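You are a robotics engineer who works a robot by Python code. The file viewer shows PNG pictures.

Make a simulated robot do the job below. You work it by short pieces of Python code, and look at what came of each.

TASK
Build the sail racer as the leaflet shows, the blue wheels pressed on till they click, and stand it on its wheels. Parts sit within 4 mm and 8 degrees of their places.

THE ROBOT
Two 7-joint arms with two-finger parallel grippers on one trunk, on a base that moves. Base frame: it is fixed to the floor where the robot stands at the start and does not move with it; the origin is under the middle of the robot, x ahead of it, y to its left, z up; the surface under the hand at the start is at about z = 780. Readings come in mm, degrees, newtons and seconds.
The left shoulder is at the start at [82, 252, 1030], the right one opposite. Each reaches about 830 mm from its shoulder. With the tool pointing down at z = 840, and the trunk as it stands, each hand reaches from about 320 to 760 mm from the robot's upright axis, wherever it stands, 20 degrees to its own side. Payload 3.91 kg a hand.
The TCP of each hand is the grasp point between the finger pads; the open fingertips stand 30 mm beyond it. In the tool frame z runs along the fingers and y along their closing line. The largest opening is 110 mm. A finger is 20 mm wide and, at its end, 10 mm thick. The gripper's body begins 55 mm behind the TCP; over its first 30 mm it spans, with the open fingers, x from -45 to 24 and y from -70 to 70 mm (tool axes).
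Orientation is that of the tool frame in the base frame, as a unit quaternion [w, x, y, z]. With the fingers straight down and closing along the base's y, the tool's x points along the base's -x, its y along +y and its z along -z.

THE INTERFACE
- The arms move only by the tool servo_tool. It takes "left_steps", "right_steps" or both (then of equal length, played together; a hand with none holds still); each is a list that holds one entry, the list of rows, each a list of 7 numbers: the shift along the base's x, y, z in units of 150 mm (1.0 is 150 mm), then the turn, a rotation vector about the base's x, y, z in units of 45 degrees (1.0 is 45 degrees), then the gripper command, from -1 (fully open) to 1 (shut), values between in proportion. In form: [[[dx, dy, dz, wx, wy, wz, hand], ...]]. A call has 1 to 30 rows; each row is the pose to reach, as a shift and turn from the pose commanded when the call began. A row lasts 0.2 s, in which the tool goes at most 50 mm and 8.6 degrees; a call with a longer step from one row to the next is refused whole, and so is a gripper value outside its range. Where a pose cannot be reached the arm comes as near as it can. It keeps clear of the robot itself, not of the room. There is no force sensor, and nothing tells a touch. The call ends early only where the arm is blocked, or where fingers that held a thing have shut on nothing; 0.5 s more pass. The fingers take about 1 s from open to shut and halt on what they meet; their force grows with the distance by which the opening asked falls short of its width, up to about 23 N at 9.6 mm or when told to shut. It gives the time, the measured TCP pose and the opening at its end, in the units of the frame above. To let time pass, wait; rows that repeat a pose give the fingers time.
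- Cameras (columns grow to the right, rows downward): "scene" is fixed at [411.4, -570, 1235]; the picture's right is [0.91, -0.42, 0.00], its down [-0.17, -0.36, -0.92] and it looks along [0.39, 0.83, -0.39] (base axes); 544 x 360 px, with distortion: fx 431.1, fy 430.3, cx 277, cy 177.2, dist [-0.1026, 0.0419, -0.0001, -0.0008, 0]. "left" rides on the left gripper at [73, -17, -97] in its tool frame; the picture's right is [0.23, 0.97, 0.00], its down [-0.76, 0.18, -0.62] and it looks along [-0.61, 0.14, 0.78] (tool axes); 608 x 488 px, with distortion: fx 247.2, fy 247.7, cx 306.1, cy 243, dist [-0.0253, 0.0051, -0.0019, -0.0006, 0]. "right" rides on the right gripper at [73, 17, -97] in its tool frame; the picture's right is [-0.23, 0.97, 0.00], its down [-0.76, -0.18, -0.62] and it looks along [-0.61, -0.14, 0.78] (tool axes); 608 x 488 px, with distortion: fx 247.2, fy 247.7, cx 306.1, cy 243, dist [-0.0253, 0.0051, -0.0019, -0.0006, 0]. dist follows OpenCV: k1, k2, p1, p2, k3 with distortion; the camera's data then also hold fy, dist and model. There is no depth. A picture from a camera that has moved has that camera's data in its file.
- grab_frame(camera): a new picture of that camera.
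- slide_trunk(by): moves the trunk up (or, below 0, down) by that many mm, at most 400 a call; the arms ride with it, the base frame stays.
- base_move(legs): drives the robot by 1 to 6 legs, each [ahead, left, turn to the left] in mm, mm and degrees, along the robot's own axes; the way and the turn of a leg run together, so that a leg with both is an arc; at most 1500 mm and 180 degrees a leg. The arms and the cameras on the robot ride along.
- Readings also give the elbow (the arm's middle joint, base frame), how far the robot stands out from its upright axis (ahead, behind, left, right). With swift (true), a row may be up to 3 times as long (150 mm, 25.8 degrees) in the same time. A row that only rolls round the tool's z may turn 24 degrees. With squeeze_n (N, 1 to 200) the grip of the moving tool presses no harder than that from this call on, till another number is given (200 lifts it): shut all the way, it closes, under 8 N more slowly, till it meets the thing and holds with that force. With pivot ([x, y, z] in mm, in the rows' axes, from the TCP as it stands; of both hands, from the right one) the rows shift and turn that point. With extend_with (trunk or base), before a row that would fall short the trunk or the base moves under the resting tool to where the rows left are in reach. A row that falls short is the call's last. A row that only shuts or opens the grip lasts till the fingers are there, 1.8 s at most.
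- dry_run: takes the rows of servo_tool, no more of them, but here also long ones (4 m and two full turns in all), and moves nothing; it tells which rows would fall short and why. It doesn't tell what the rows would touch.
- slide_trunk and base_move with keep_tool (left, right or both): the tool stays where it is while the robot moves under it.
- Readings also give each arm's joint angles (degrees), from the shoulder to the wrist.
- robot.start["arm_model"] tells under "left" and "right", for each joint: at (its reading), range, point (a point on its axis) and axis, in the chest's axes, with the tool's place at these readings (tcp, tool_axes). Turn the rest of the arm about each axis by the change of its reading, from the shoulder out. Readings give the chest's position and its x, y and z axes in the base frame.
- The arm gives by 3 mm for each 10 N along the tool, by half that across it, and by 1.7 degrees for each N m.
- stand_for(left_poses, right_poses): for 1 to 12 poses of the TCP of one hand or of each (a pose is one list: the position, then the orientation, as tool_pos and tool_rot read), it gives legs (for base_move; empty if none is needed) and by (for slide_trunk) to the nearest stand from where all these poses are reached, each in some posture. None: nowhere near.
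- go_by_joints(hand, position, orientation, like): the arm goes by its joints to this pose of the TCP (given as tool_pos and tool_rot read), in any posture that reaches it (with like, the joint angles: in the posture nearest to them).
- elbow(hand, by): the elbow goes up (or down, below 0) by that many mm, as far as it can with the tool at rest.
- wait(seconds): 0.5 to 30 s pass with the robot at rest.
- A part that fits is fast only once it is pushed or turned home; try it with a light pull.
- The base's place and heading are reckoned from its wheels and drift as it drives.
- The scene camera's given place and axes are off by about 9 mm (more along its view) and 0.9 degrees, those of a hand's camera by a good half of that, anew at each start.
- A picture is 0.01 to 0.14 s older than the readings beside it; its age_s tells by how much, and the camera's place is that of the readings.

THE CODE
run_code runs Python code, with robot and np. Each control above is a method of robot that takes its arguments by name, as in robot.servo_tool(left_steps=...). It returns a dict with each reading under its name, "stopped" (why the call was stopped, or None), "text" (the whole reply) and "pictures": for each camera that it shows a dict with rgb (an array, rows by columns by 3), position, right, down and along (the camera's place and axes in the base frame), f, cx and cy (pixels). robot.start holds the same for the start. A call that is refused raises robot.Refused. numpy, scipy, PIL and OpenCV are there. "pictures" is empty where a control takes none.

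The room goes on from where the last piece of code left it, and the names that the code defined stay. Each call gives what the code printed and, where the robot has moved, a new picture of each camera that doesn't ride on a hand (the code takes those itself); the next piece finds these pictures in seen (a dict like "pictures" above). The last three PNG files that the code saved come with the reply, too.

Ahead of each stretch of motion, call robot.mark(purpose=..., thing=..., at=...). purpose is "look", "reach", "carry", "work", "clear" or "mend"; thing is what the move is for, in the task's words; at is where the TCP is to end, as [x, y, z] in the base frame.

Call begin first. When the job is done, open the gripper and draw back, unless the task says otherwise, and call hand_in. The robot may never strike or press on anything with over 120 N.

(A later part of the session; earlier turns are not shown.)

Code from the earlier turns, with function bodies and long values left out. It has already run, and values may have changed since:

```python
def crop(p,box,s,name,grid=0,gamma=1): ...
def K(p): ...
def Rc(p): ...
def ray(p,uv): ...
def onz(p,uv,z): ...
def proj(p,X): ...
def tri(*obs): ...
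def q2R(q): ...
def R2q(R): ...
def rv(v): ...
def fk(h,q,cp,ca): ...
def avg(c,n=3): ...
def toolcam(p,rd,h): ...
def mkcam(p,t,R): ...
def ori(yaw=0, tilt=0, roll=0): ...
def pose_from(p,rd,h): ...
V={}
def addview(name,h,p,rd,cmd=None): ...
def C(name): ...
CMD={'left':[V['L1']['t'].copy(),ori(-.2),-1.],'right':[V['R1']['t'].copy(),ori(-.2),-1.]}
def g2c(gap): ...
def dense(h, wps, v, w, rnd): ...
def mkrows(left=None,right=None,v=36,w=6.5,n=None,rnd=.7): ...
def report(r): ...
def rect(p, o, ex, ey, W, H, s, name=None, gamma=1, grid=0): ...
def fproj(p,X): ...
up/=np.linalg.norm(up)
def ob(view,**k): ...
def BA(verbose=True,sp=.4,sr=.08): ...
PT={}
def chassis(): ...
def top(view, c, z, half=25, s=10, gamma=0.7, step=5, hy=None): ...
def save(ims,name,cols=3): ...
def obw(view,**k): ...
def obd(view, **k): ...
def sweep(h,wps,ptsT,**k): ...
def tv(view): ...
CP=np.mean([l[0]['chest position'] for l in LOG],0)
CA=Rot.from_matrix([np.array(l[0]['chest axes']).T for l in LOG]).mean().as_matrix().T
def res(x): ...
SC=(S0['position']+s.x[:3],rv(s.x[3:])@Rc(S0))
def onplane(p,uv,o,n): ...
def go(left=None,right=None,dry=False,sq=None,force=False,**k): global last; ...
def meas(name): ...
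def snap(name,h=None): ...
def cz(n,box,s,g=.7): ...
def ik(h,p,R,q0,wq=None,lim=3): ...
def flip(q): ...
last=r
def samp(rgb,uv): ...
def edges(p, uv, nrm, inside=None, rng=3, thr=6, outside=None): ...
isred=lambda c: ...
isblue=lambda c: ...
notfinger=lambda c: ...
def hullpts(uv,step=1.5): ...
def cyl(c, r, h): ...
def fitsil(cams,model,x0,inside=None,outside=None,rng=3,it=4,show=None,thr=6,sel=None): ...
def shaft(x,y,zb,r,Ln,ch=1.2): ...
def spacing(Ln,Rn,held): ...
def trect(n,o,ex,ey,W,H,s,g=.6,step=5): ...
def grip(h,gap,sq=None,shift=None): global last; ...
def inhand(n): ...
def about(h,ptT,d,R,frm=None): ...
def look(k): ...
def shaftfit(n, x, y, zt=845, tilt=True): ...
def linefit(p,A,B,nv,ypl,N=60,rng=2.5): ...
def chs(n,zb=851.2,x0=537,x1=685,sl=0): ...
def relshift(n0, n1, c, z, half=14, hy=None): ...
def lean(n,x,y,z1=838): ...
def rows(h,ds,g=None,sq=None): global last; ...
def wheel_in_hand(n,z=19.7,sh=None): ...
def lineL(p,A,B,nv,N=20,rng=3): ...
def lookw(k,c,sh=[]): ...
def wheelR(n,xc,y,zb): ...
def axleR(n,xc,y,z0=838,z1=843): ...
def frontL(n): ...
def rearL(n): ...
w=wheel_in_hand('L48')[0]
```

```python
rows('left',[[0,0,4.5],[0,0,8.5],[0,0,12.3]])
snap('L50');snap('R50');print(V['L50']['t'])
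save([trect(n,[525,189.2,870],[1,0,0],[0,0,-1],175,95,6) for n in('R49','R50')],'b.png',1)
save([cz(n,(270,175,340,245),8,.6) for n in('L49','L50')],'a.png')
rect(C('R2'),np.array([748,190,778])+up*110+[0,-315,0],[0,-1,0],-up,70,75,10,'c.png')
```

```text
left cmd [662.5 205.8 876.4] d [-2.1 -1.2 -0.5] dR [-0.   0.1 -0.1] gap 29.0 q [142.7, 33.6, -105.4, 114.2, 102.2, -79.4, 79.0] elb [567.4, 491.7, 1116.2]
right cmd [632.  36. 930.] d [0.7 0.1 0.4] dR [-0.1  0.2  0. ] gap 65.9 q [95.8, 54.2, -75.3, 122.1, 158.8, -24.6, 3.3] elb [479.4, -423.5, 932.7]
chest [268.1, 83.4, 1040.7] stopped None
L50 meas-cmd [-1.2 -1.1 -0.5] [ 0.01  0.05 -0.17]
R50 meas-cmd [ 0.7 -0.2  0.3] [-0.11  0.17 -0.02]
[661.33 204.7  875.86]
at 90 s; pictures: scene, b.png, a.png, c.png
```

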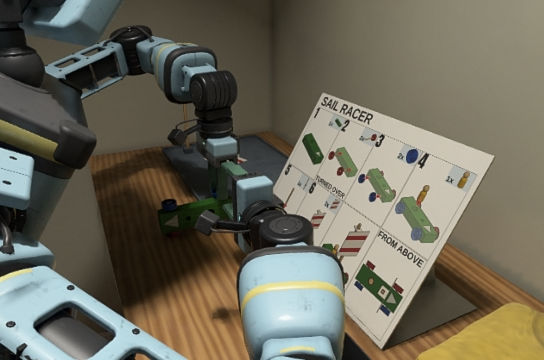

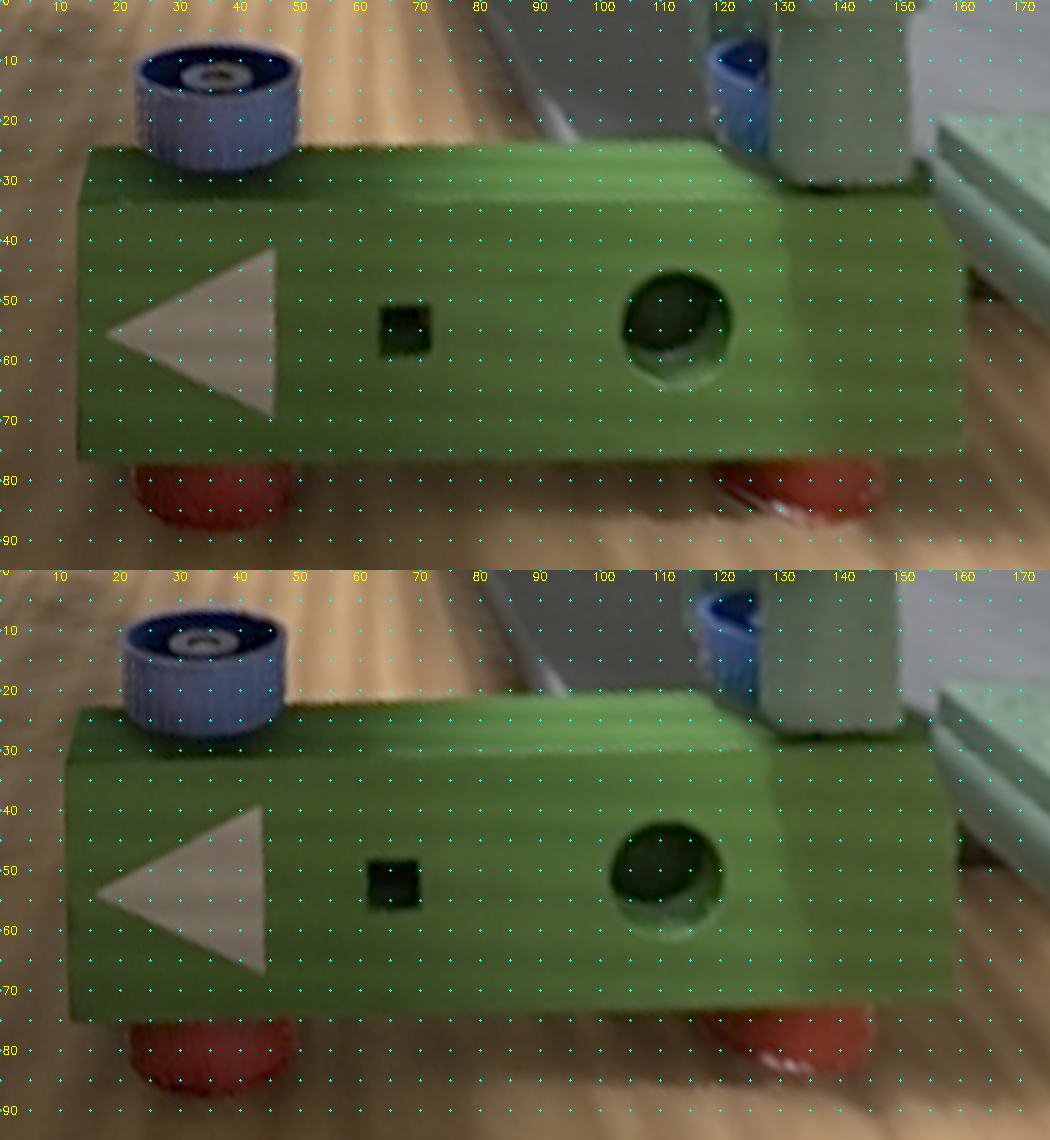

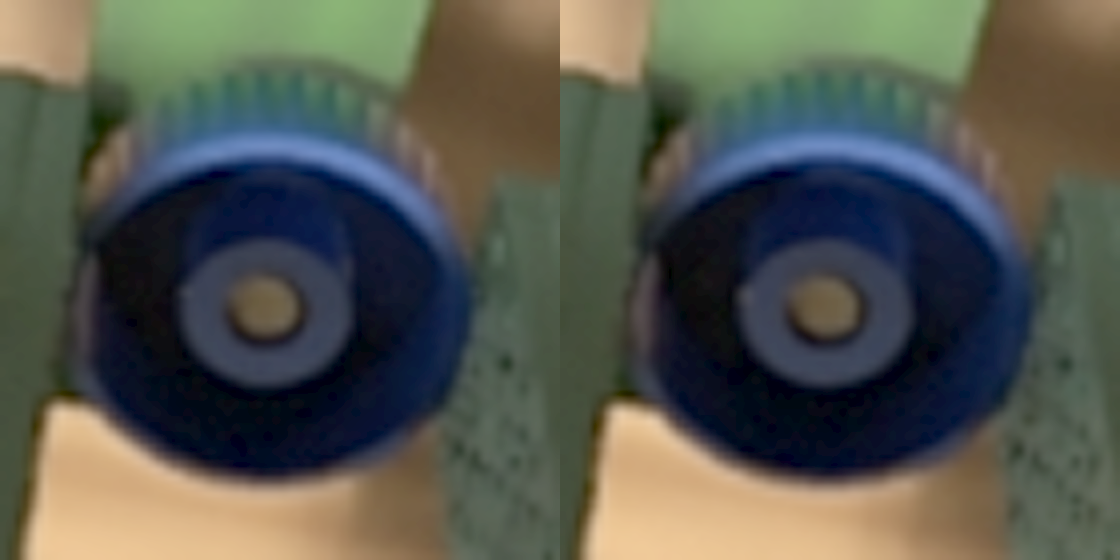

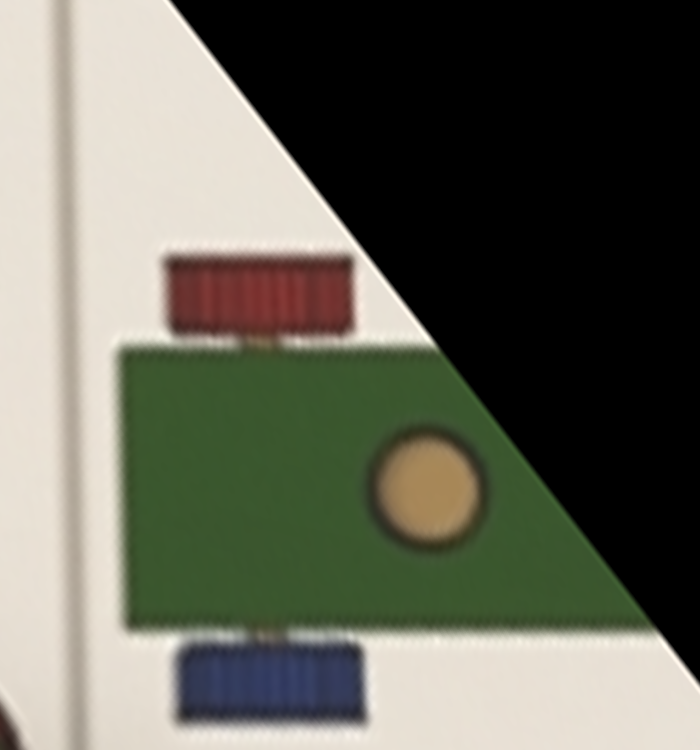

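```python
rows('left',[[0,0,-2.2],[0,0,-4.6]])
robot.mark(purpose='clear',thing='second blue wheel',at=[662.5,206,892])
grip('left',44)
robot.mark(purpose='reach',thing='chassis with wheels',at=[599,200,837])
go(left=[([662.5,205.8,897],None),([599,200,893],ori(1.7)),([599,200,872],None,None,14)],v=24)
snap('L51');snap('R51')
save([trect('L51',[525,228,837],[1,0,0],[0,-1,0],170,55,8),trect('R51',[525,189.2,870],[1,0,0],[0,0,-1],170,95,8)],'b.png',1);print(V['L51']['t'])
p=C('L51');print([np.median(lineL(p,[x0,y0,837],[x0+12,y0+.3,837],[0,1.,0],rng=4),0) for x0,y0 in((585,211.2),(585,187.6),(625,212.2),(625,188.6))])
```

```text
left cmd [662.5 205.8 871.8] d [-1.4 -0.4  0.1] dR [-0.   0.1 -0.1] gap 29.0 q [142.3, 33.6, -105.6, 114.2, 101.8, -79.2, 79.0] elb [567.2, 494.8, 1111.7]
right cmd [632.  36. 930.] d [0.7 0.1 0.3] dR [-0.1  0.2  0. ] gap 65.9 q [95.7, 54.2, -75.3, 122.1, 158.8, -24.6, 3.3] elb [479.4, -423.5, 932.7]
chest [268.1, 83.4, 1040.7] stopped None
left cmd [662.5 205.8 871.8] d [-0.5 -0.1 -0.1] dR [-0.   0.1 -0.1] gap 44.0 q [142.2, 33.6, -105.6, 114.2, 101.6, -79.1, 79.1] elb [567.0, 495.9, 1112.4]
right cmd [632.  36. 930.] d [0.8 0.1 0.2] dR [-0.1  0.2  0.1] gap 65.9 q [95.7, 54.2, -75.3, 122.1, 158.8, -24.6, 3.3] elb [479.4, -423.5, 932.7]
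chest [268.1, 83.4, 1040.7] stopped None
left cmd [599. 200. 872.] d [-0.5  0.1  0.4] dR [-0.   0.1 -0.3] gap 44.0 q [144.0, 34.8, -105.1, 126.8, 101.2, -77.7, 90.2] elb [562.4, 501.0, 1123.4]
right cmd [632.  36. 930.] d [0.8 0.1 0.2] dR [-0.1  0.2  0. ] gap 65.9 q [95.7, 54.2, -75.3, 122.1, 158.8, -24.6, 3.2] elb [479.4, -423.5, 932.7]
chest [268.1, 83.4, 1040.8] stopped None
L51 meas-cmd [-1.1 -0.3 -0.2] [ 0.05  0.07 -0.36]
R51 meas-cmd [ 0.7 -0.2 -0. ] [-0.11  0.18 -0.02]
[597.86 199.73 871.81]
[array([591.  , 211.13, 837.  ]), array([591.  , 187.92, 837.  ]), array([631.  , 211.53, 837.  ]), array([631.  , 187.14, 837.  ])]
at 93 s; pictures: scene, b.png
```

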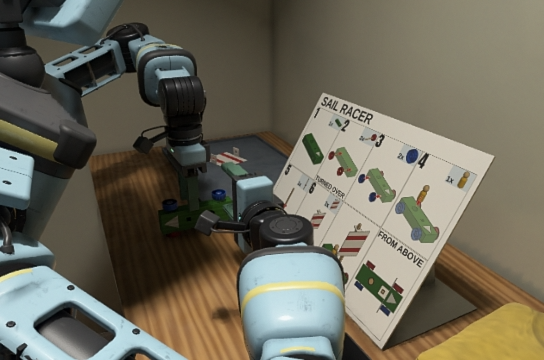

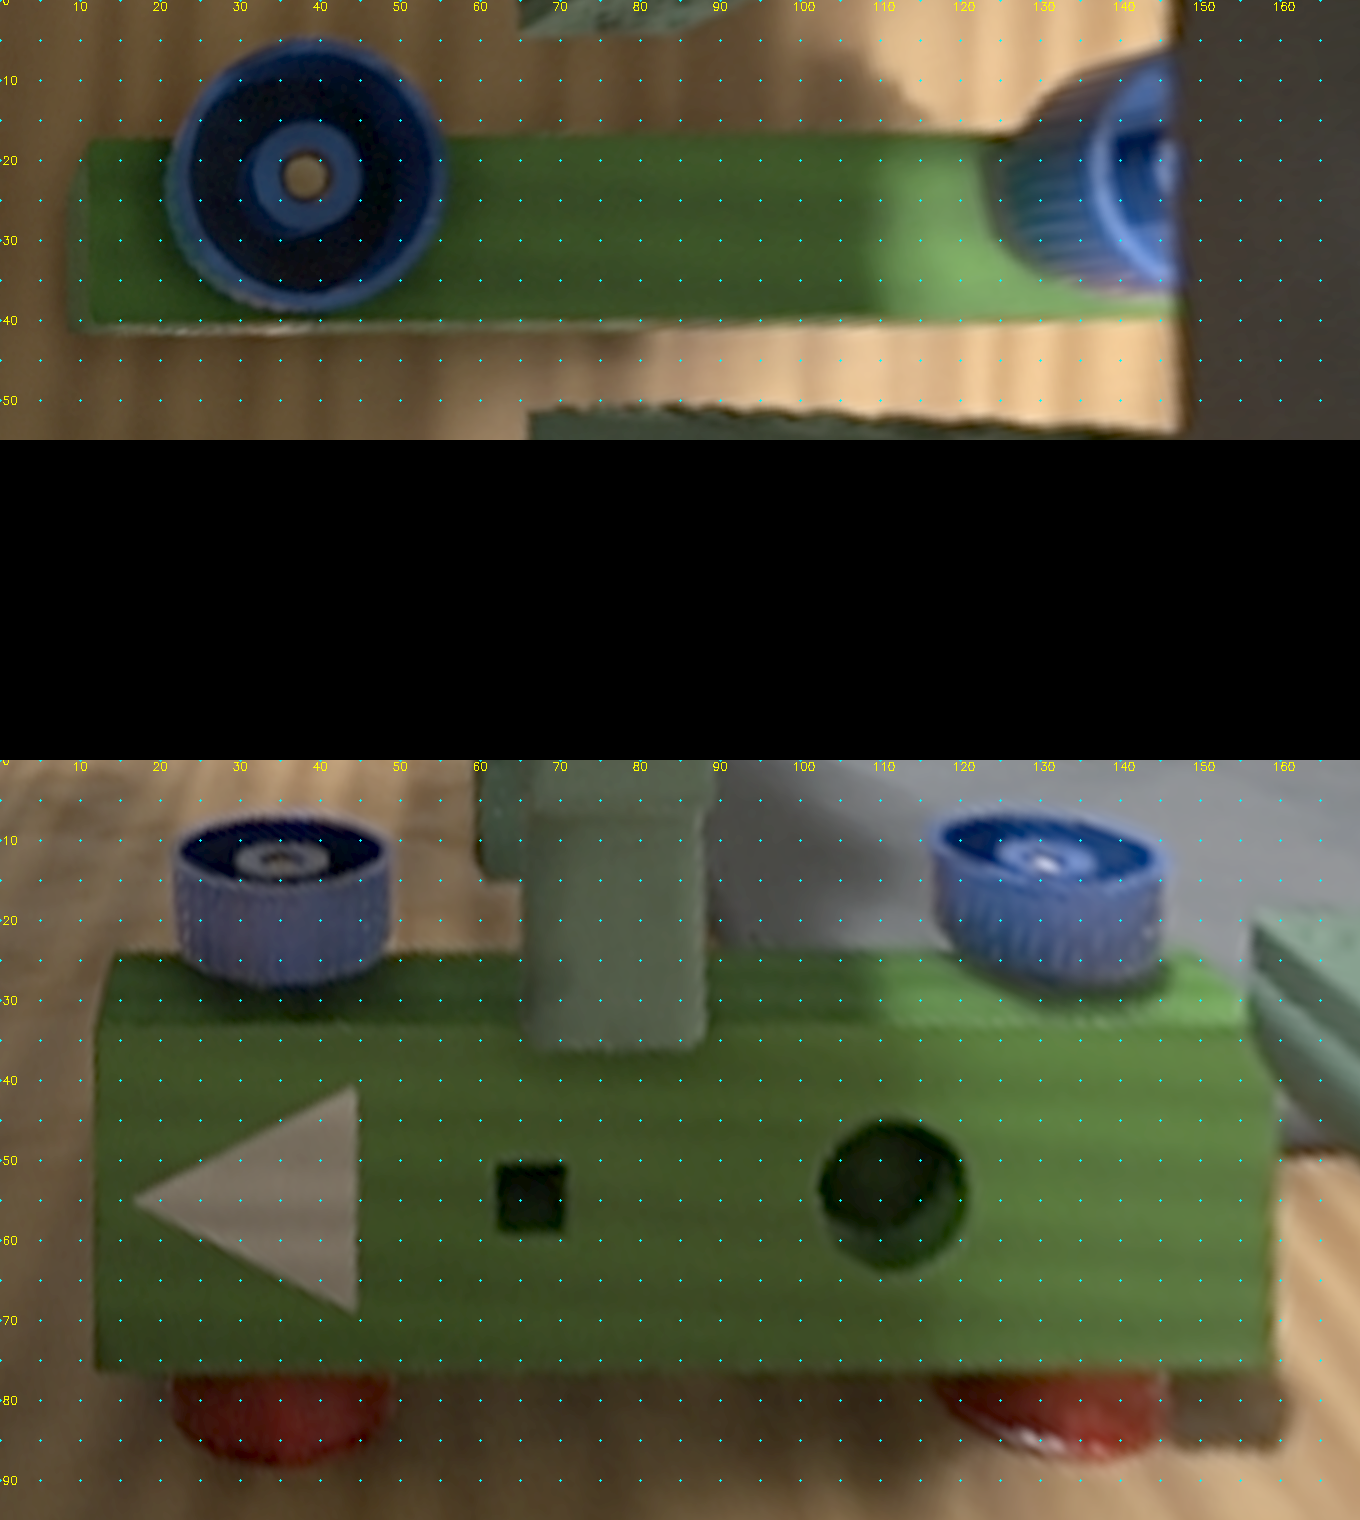

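```python
go(left=[([598.3,199.8,836.5],ori(.6),34)],v=16)
grip('left',0,sq=200)
assert 21<last['left_finger_gap']<26
robot.mark(purpose='carry',thing='chassis with wheels',at=[602,56.4,952])
go(left=[([598.5,199,880],None),([602,150,952],ori(0)),([602,88,952],None,None,22)],v=30)
snap('L52');snap('R52')
crop(C('R52'),(100,0,500,340),2,'right.png',50,.7);crop(C('L52'),(100,0,500,340),2,'left.png',50,.7)
save([trect('R52',[530,77.5,980],[1,0,0],[0,0,-1],170,100,7)],'b.png',1)
```

```text
left cmd [598.3 199.8 836.5] d [-0.2 -0.2  0.1] dR [-0.   0.1  0.1] gap 34.6 q [140.1, 34.2, -107.5, 127.0, 95.8, -75.5, 90.8] elb [569.6, 500.5, 1104.2]
right cmd [632.  36. 930.] d [0.8 0.1 0.2] dR [-0.1  0.2  0. ] gap 65.9 q [95.7, 54.2, -75.3, 122.1, 158.8, -24.6, 3.2] elb [479.4, -423.5, 932.7]
chest [268.1, 83.5, 1040.8] stopped None
left cmd [598.3 199.8 836.5] d [-0.2 -0.3 -0.1] dR [-0.   0.1  0.1] gap 23.8 q [140.1, 34.2, -107.6, 127.0, 95.8, -75.5, 90.8] elb [569.6, 500.5, 1104.2]
right cmd [632.  36. 930.] d [0.8 0.1 0.2] dR [-0.1  0.2  0. ] gap 65.9 q [95.7, 54.2, -75.3, 122.1, 158.8, -24.6, 3.2] elb [479.4, -423.5, 932.7]
chest [268.1, 83.4, 1040.8] stopped None
left cmd [602.  88. 952.] d [-0.2  0.  -0.4] dR [0.  0.1 0.1] gap 23.8 q [149.5, 15.6, -95.9, 109.9, 113.6, -83.1, 91.9] elb [584.6, 395.2, 1164.5]
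right cmd [632.  36. 930.] d [0.8 0.1 0.2] dR [-0.1  0.2  0. ] gap 65.9 q [95.8, 54.2, -75.3, 122.2, 158.8, -24.6, 3.3] elb [479.4, -423.5, 932.7]
chest [268.2, 83.4, 1040.4] stopped None
L52 meas-cmd [0.4 0.2 0.9] [-0.02  0.13  0.08]
R52 meas-cmd [ 0.6 -0.1  0.3] [-0.1   0.18  0.02]
at 98 s; pictures: scene, right.png, left.png, b.png
```

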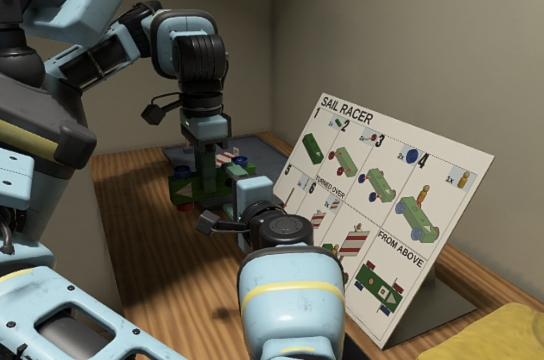

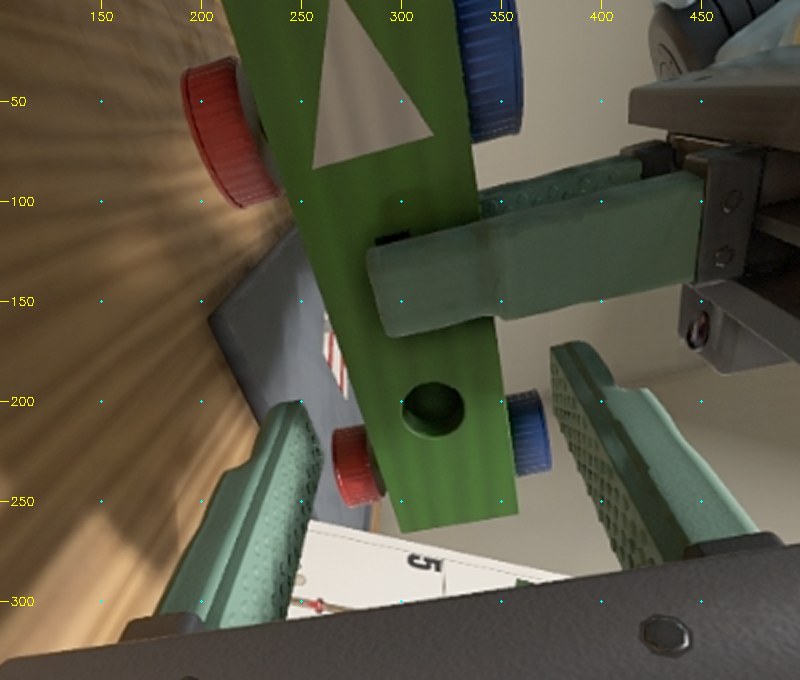

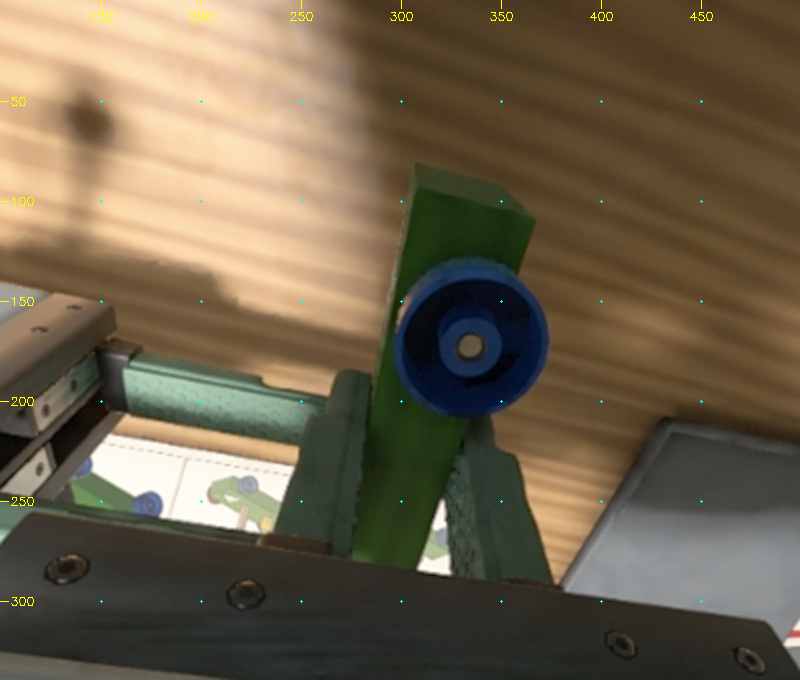

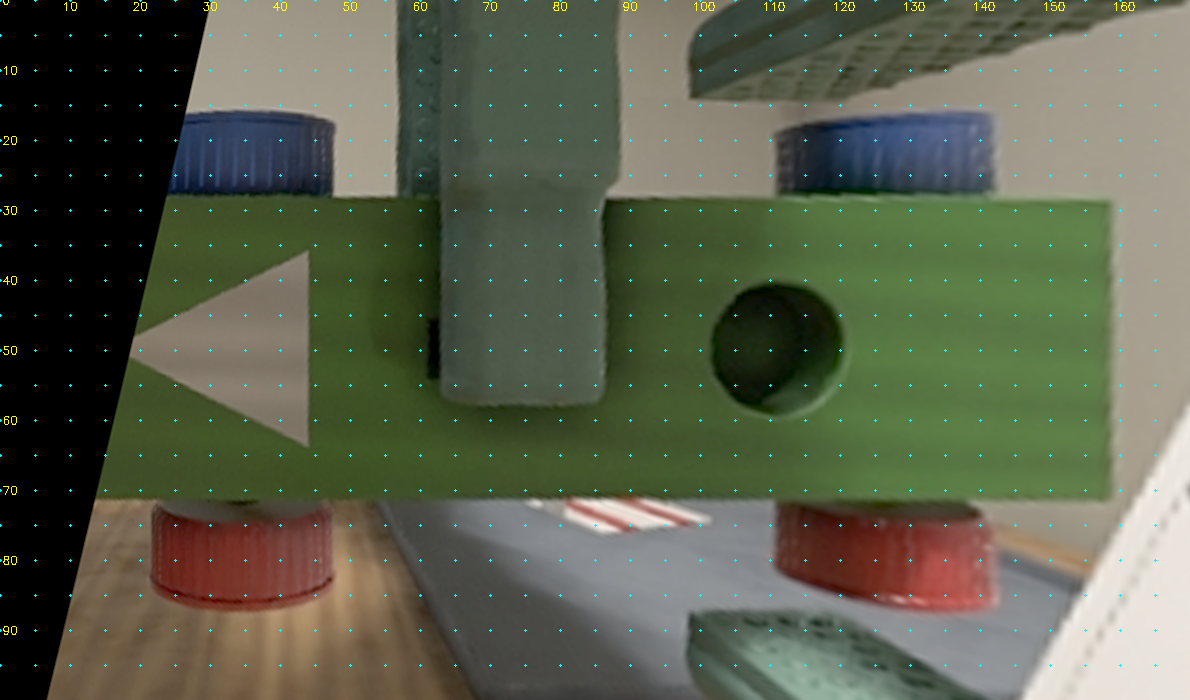

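```python
go(left=[([602,56.4,952.2],None)],v=14)
snap('R53')
robot.mark(purpose='reach',thing='chassis with wheels',at=[632,36,930])
grip('right',0,sq=200)
assert 42<last['right_finger_gap']<46
robot.mark(purpose='clear',thing='chassis with wheels',at=[602,60,1015])
grip('left',40)
snap('R54');snap('L54')
crop(C('R54'),(100,0,500,340),2,'right.png',50,.7)
save([trect('R54',[550,46.5,975],[1,0,0],[0,0,-1],150,90,7)],'b.png',1)
# driver
save([cz('L10',(460,265,495,300),14),cz('R1',(412,253,447,288),14)],'a.png')
print(tri((C('L10'),(481.5,289.5)),(C('R1'),(432.2,277))))
```

```text
left cmd [602.   56.4 952.2] d [-0.4  0.2  0.8] dR [0.  0.1 0.1] gap 23.8 q [150.0, 10.1, -96.1, 105.4, 114.4, -82.4, 92.5] elb [585.7, 361.6, 1171.3]
right cmd [632.  36. 930.] d [0.8 0.  0.2] dR [-0.1  0.2  0.1] gap 65.9 q [95.9, 54.2, -75.3, 122.2, 158.8, -24.6, 3.4] elb [478.2, -423.9, 934.0]
chest [268.9, 83.4, 1039.5] stopped None
R53 meas-cmd [ 0.6 -0.2  0.4] [-0.1   0.21  0.04]
left cmd [602.   56.4 952.2] d [-0.4  0.5  0.7] dR [0.  0.1 0.1] gap 23.8 q [150.0, 10.2, -96.1, 105.4, 114.4, -82.4, 92.5] elb [589.1, 363.9, 1174.0]
right cmd [632.  36. 930.] d [0.9 0.1 0.1] dR [-0.1  0.2  0. ] gap 43.7 q [95.9, 54.2, -75.3, 122.2, 158.7, -24.6, 3.4] elb [478.2, -423.9, 934.0]
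chest [268.8, 83.5, 1039.5] stopped None
left cmd [602.   56.4 952.2] d [-0.4  0.5  0.7] dR [0.  0.1 0.1] gap 39.6 q [150.0, 10.2, -96.1, 105.4, 114.4, -82.4, 92.5] elb [589.1, 363.9, 1174.0]
right cmd [632.  36. 930.] d [ 1.7 -0.3 -1. ] dR [-0.1  0.2  0. ] gap 43.7 q [95.9, 54.2, -75.4, 122.2, 158.7, -24.6, 3.4] elb [478.2, -423.9, 934.0]
chest [268.8, 83.5, 1039.5] stopped None
R54 meas-cmd [ 0.9 -0.2 -0.3] [-0.15  0.16  0.02]
L54 meas-cmd [0.4 0.3 1. ] [-0.01  0.1   0.08]
(array([946.37, 280.58, 820.39]), [0.8, 0.8])
at 101 s; pictures: scene, right.png, b.png, a.png
```

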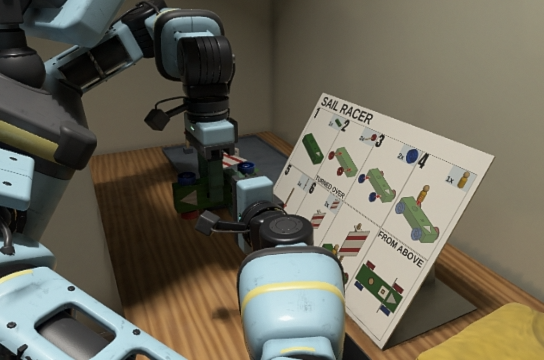

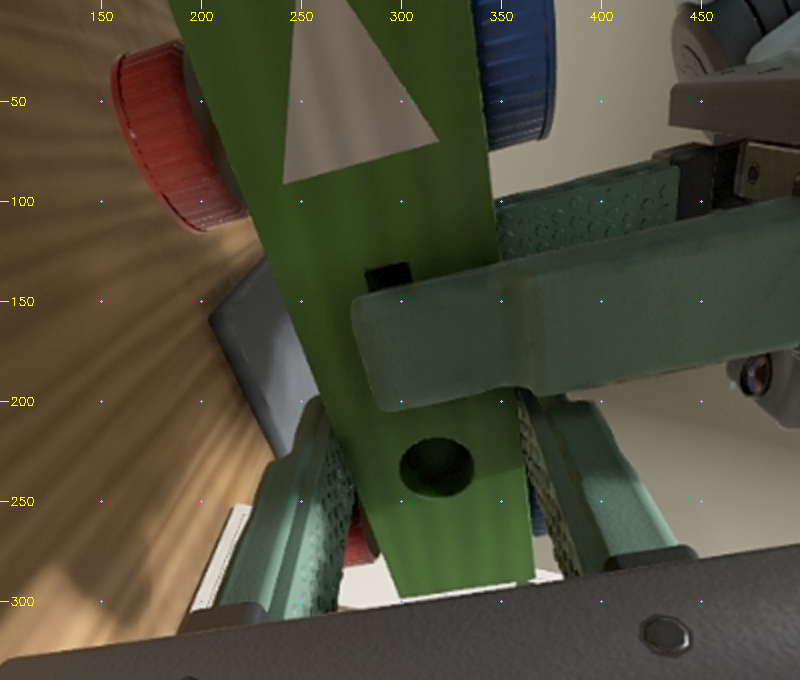

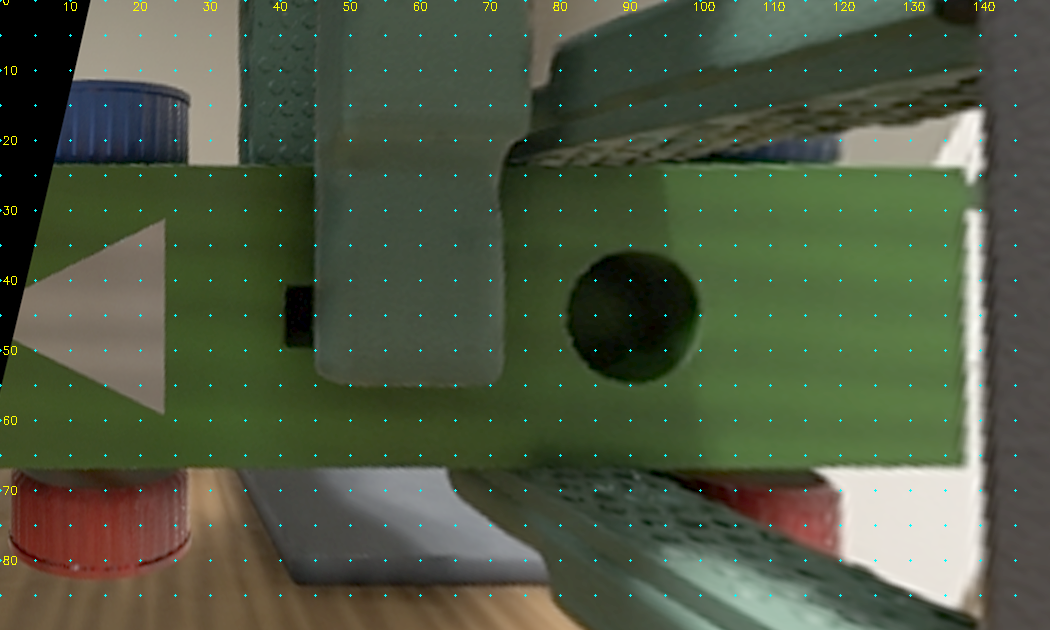

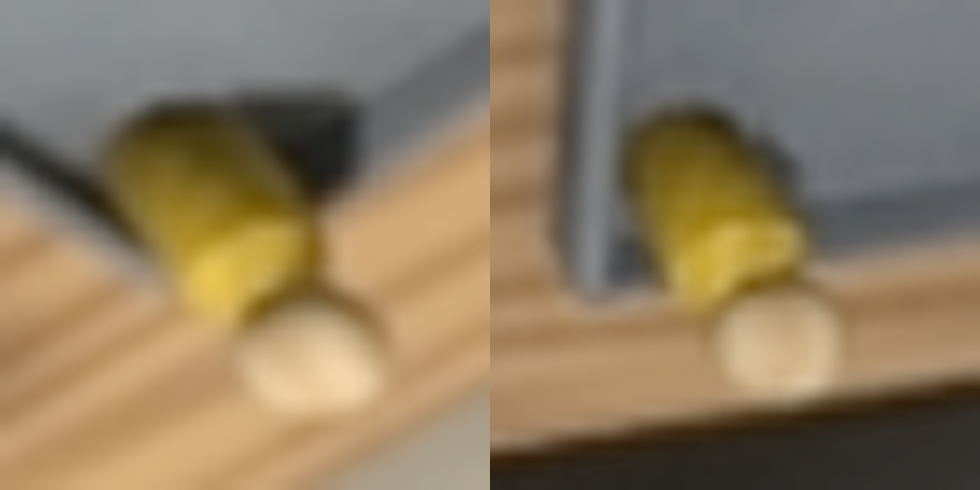

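```python
robot.mark(purpose='reach',thing='driver',at=[938,282,822])
go(left=[([602,56.4,1012],None),([720,300,1010],ori(-8,8)),([870,296,915],ori(-10,24))])
crop(snap('L55'),(0,0,608,340),2,'left.png',50,.7)
wr=[([628,70,940],ori(45,0,42)),([610,140,880],ori(88,0,2)),([610,140,832],ori(90),None,18)]
print(sweep('right',wr,[[x,y,z] for x in(-56,93) for y in(-38,38) for z in(10,41)],w=7.5).round()[::2])
go(right=wr,dry=True,w=7.5)
q=np.array(last['right_joint angles']);a,_=mkrows(right=wr,w=7.5)
for i,r_ in enumerate(a['right_steps'][0]):
    q,e=ik('right',CMD['right'][0]+150*np.array(r_[:3]),rv(45*np.array(r_[3:6]))@CMD['right'][1],q)
    if i%2==0: print(q.round(),fk('right',q,CP,CA)[2][3].round())
```

```text
left cmd [870. 296. 915.] d [ 0.  -0.6 -0.2] dR [0.1 0.  0.2] gap 39.6 q [137.5, 37.5, -100.4, 85.5, 85.4, -69.9, 40.1] elb [562.6, 512.1, 1089.1]
right cmd [632.  36. 930.] d [ 1.7 -0.3 -0.8] dR [-0.1  0.2  0. ] gap 43.7 q [95.9, 54.2, -75.3, 122.2, 158.7, -24.6, 3.4] elb [479.7, -422.9, 933.7]
chest [268.8, 83.5, 1039.8] stopped None
L55 meas-cmd [ 0.5 -0.4 -0. ] [ 0.13 -0.01  0.14]
[[538.  44. 890. 688.  80. 969.]
 [530.  31. 882. 688.  99. 971.]
 [524.  17. 877. 687. 118. 971.]
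 [521.   4. 876. 686. 134. 968.]
 [521.  -7. 880. 684. 145. 962.]
 [524.  -8. 875. 681. 157. 950.]
 [530.   2. 859. 675. 171. 931.]
 [542.  15. 847. 667. 183. 909.]
 [557.  33. 840. 657. 192. 886.]
 [569.  46. 824. 649. 197. 857.]
 [572.  47. 795. 648. 196. 827.]]
22 rows every row is in reach
[ 98.  54. -77. 122. 158. -26.   4.] [ 483. -421.  939.]
[109.  51. -83. 118. 151. -34.  12.] [ 508. -409.  973.]
[118.  46. -88. 113. 146. -45.  17.] [ 535. -388. 1006.]
[126.  40. -91. 108. 142. -56.  19.] [ 559. -358. 1037.]
[131.  32. -93. 102. 139. -67.  19.] [ 579. -321. 1066.]
[135.  25. -95.  99. 135. -74.  17.] [ 592. -285. 1088.]
[137.  19. -97.  99. 128. -75.  12.] [ 600. -251. 1101.]
[140.  13. -99.  99. 121. -76.   9.] [ 604. -218. 1114.]
[ 142.    7. -101.  100.  114.  -76.    6.] [ 604. -183. 1127.]
[ 142.    4. -103.  101.  107.  -75.    5.] [ 604. -160. 1128.]
[ 140.    3. -106.  102.  103.  -72.    5.] [ 607. -156. 1115.]
at 104 s; pictures: scene, left.png
```

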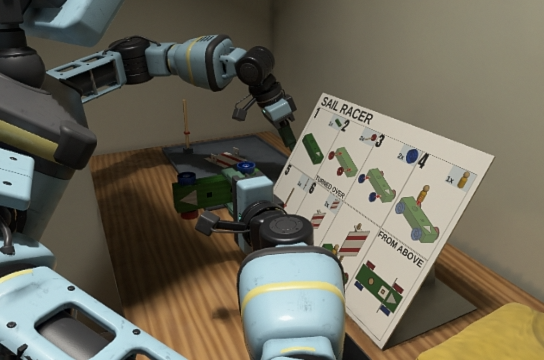

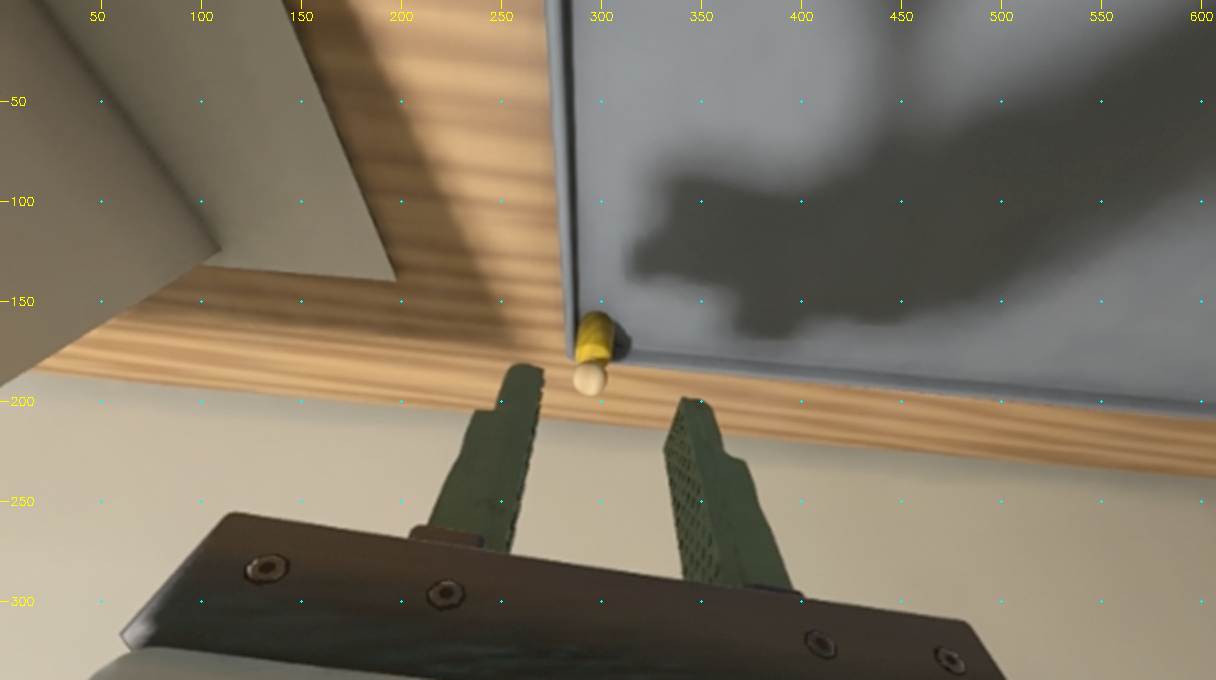

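```python
robot.mark(purpose='carry',thing='chassis with wheels',at=[610,140,821])
go(right=wr+[([610,140,821],None,None,6)],w=7.5)
crop(snap('R56'),(0,0,608,340),2,'right.png',50,.7)
def scene():
    return mkcam(avg('scene',4),*SC)
S3=scene();crop(S3,(170,170,290,280),8,'a.png',0,.7)
```

```text
left cmd [870. 296. 915.] d [-0.3 -0.5 -0.1] dR [ 0.1 -0.1  0.2] gap 39.6 q [137.5, 37.6, -100.4, 85.6, 85.3, -69.9, 40.2] elb [562.6, 512.1, 1089.1]
right cmd [610. 140. 821.] d [-0.5 -1.1 -0.9] dR [0.1 0.1 0. ] gap 43.7 q [132.6, 3.8, -101.3, 102.1, 96.2, -77.8, 6.7] elb [619.3, -165.7, 1071.0]
chest [268.8, 83.4, 1039.9] stopped None
R56 meas-cmd [0.5 0.2 0.3] [ 0.01  0.06 -0.07]
at 109 s; pictures: scene, right.png, a.png
```

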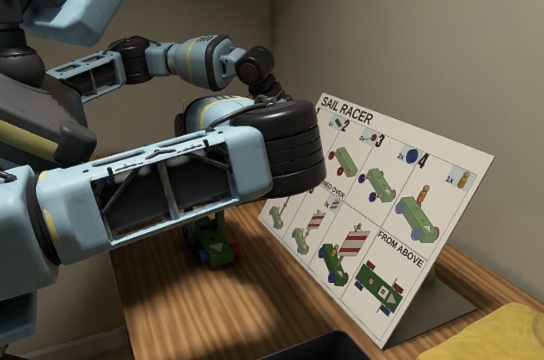

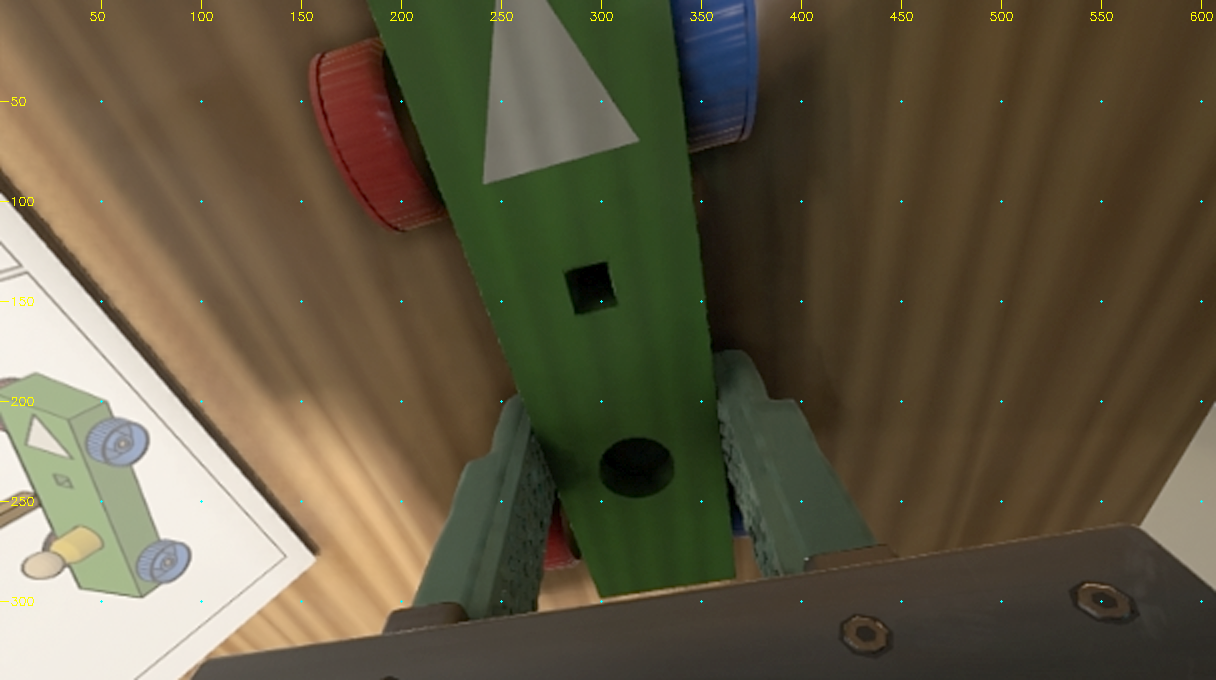

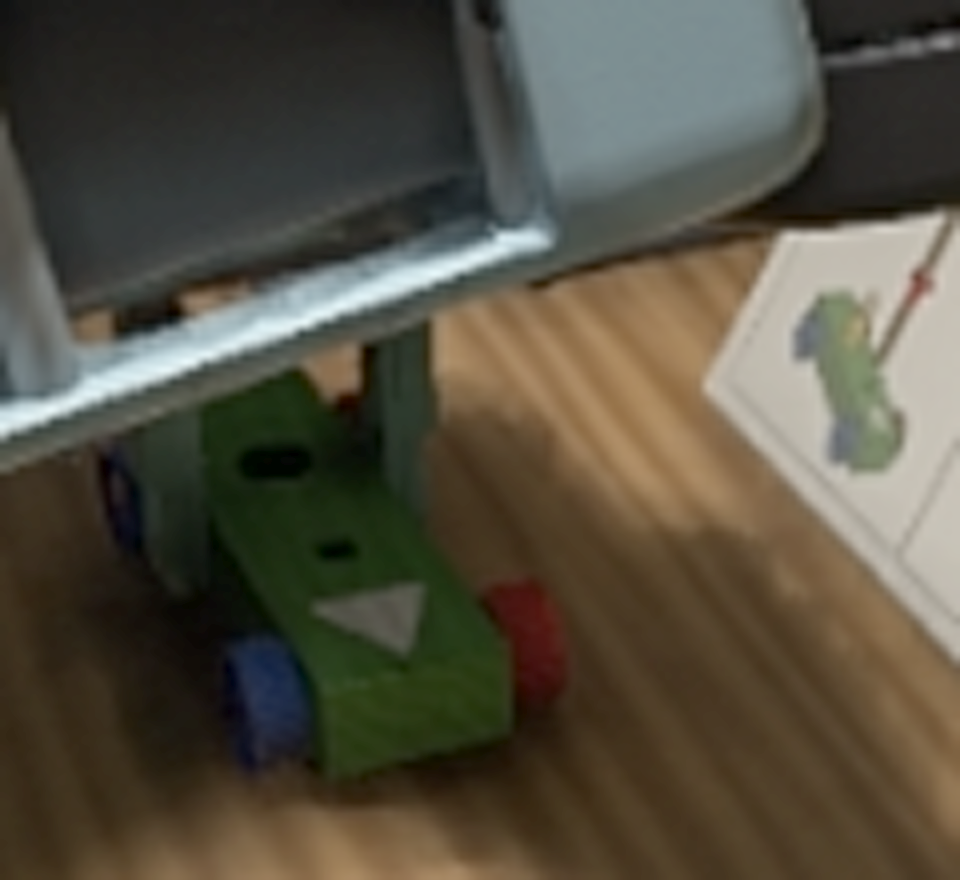

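```python
robot.mark(purpose='clear',thing='chassis with wheels',at=[525,10,880])
grip('right',62)
snap('R57')
go(right=[([610,140,872],None)],v=22)
snap('R58')
robot.mark(purpose='reach',thing='driver',at=[938,282,822])
PT['dh']=tri((C('L10'),(481.8,290.3)),(C('R1'),(432.2,277)),(C('L55'),(294.3,188.7)))[0];print(PT['dh'])
go(right=[([525,10,880],ori(47,10))],left=[([915,286.5,868],ori(-10,24),36)])
snap('L59');snap('R59')
crop(C('R59'),(0,0,608,340),2,'right.png',50,.7);crop(C('L59'),(240,130,380,270),6,'left.png',10,.7)
save([top(n,(610,125),811.3,45,5,hy=85) for n in('R56','R57','R58','R59')],'a.png',2)
```

```text
left cmd [870. 296. 915.] d [-0.4 -0.4 -0.1] dR [ 0.1 -0.1  0.2] gap 39.6 q [137.5, 37.6, -100.4, 85.6, 85.3, -69.9, 40.2] elb [562.6, 512.1, 1089.1]
right cmd [610. 140. 821.] d [-0.6 -1.1 -0.9] dR [0.1 0.1 0. ] gap 61.8 q [132.5, 3.8, -101.3, 102.2, 96.2, -77.8, 6.7] elb [619.3, -165.7, 1071.0]
chest [268.7, 83.5, 1039.9] stopped None
R57 meas-cmd [0.1 0.2 0.1] [ 0.02  0.11 -0.03]
left cmd [870. 296. 915.] d [-0.5 -0.6 -0.1] dR [ 0.1 -0.1  0.2] gap 39.6 q [137.7, 37.6, -100.3, 85.6, 85.4, -70.0, 40.2] elb [562.6, 512.1, 1089.1]
right cmd [610. 140. 872.] d [ 0.7  0.5 -1.7] dR [0.1 0.1 0. ] gap 61.8 q [137.3, 4.5, -97.0, 102.0, 101.8, -81.5, 5.8] elb [609.7, -163.5, 1097.9]
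chest [269.4, 83.8, 1039.7] stopped None
R58 meas-cmd [-0.4  0.2  0.3] [ 0.07  0.1  -0.12]
[946.01 280.42 821.76]
left cmd [915.  286.5 868. ] d [-0.5  1.5 -0.8] dR [0.1 0.  0.3] gap 36.6 q [131.0, 30.6, -100.0, 72.1, 84.2, -65.4, 34.5] elb [587.1, 480.4, 1060.4]
right cmd [525.  10. 880.] d [-0.1 -1.   0.7] dR [-0.  -0.1 -0.2] gap 61.8 q [142.8, 30.1, -97.9, 141.5, 92.0, -74.1, 64.2] elb [571.8, -309.5, 1118.6]
chest [269.4, 83.4, 1041.0] stopped None
L59 meas-cmd [-0.4  1.1 -0.4] [0.13 0.03 0.2 ]
R59 meas-cmd [-0.1 -1.2  0.6] [-0.05 -0.18 -0.1 ]
at 113 s; pictures: scene, right.png, left.png, a.png
```

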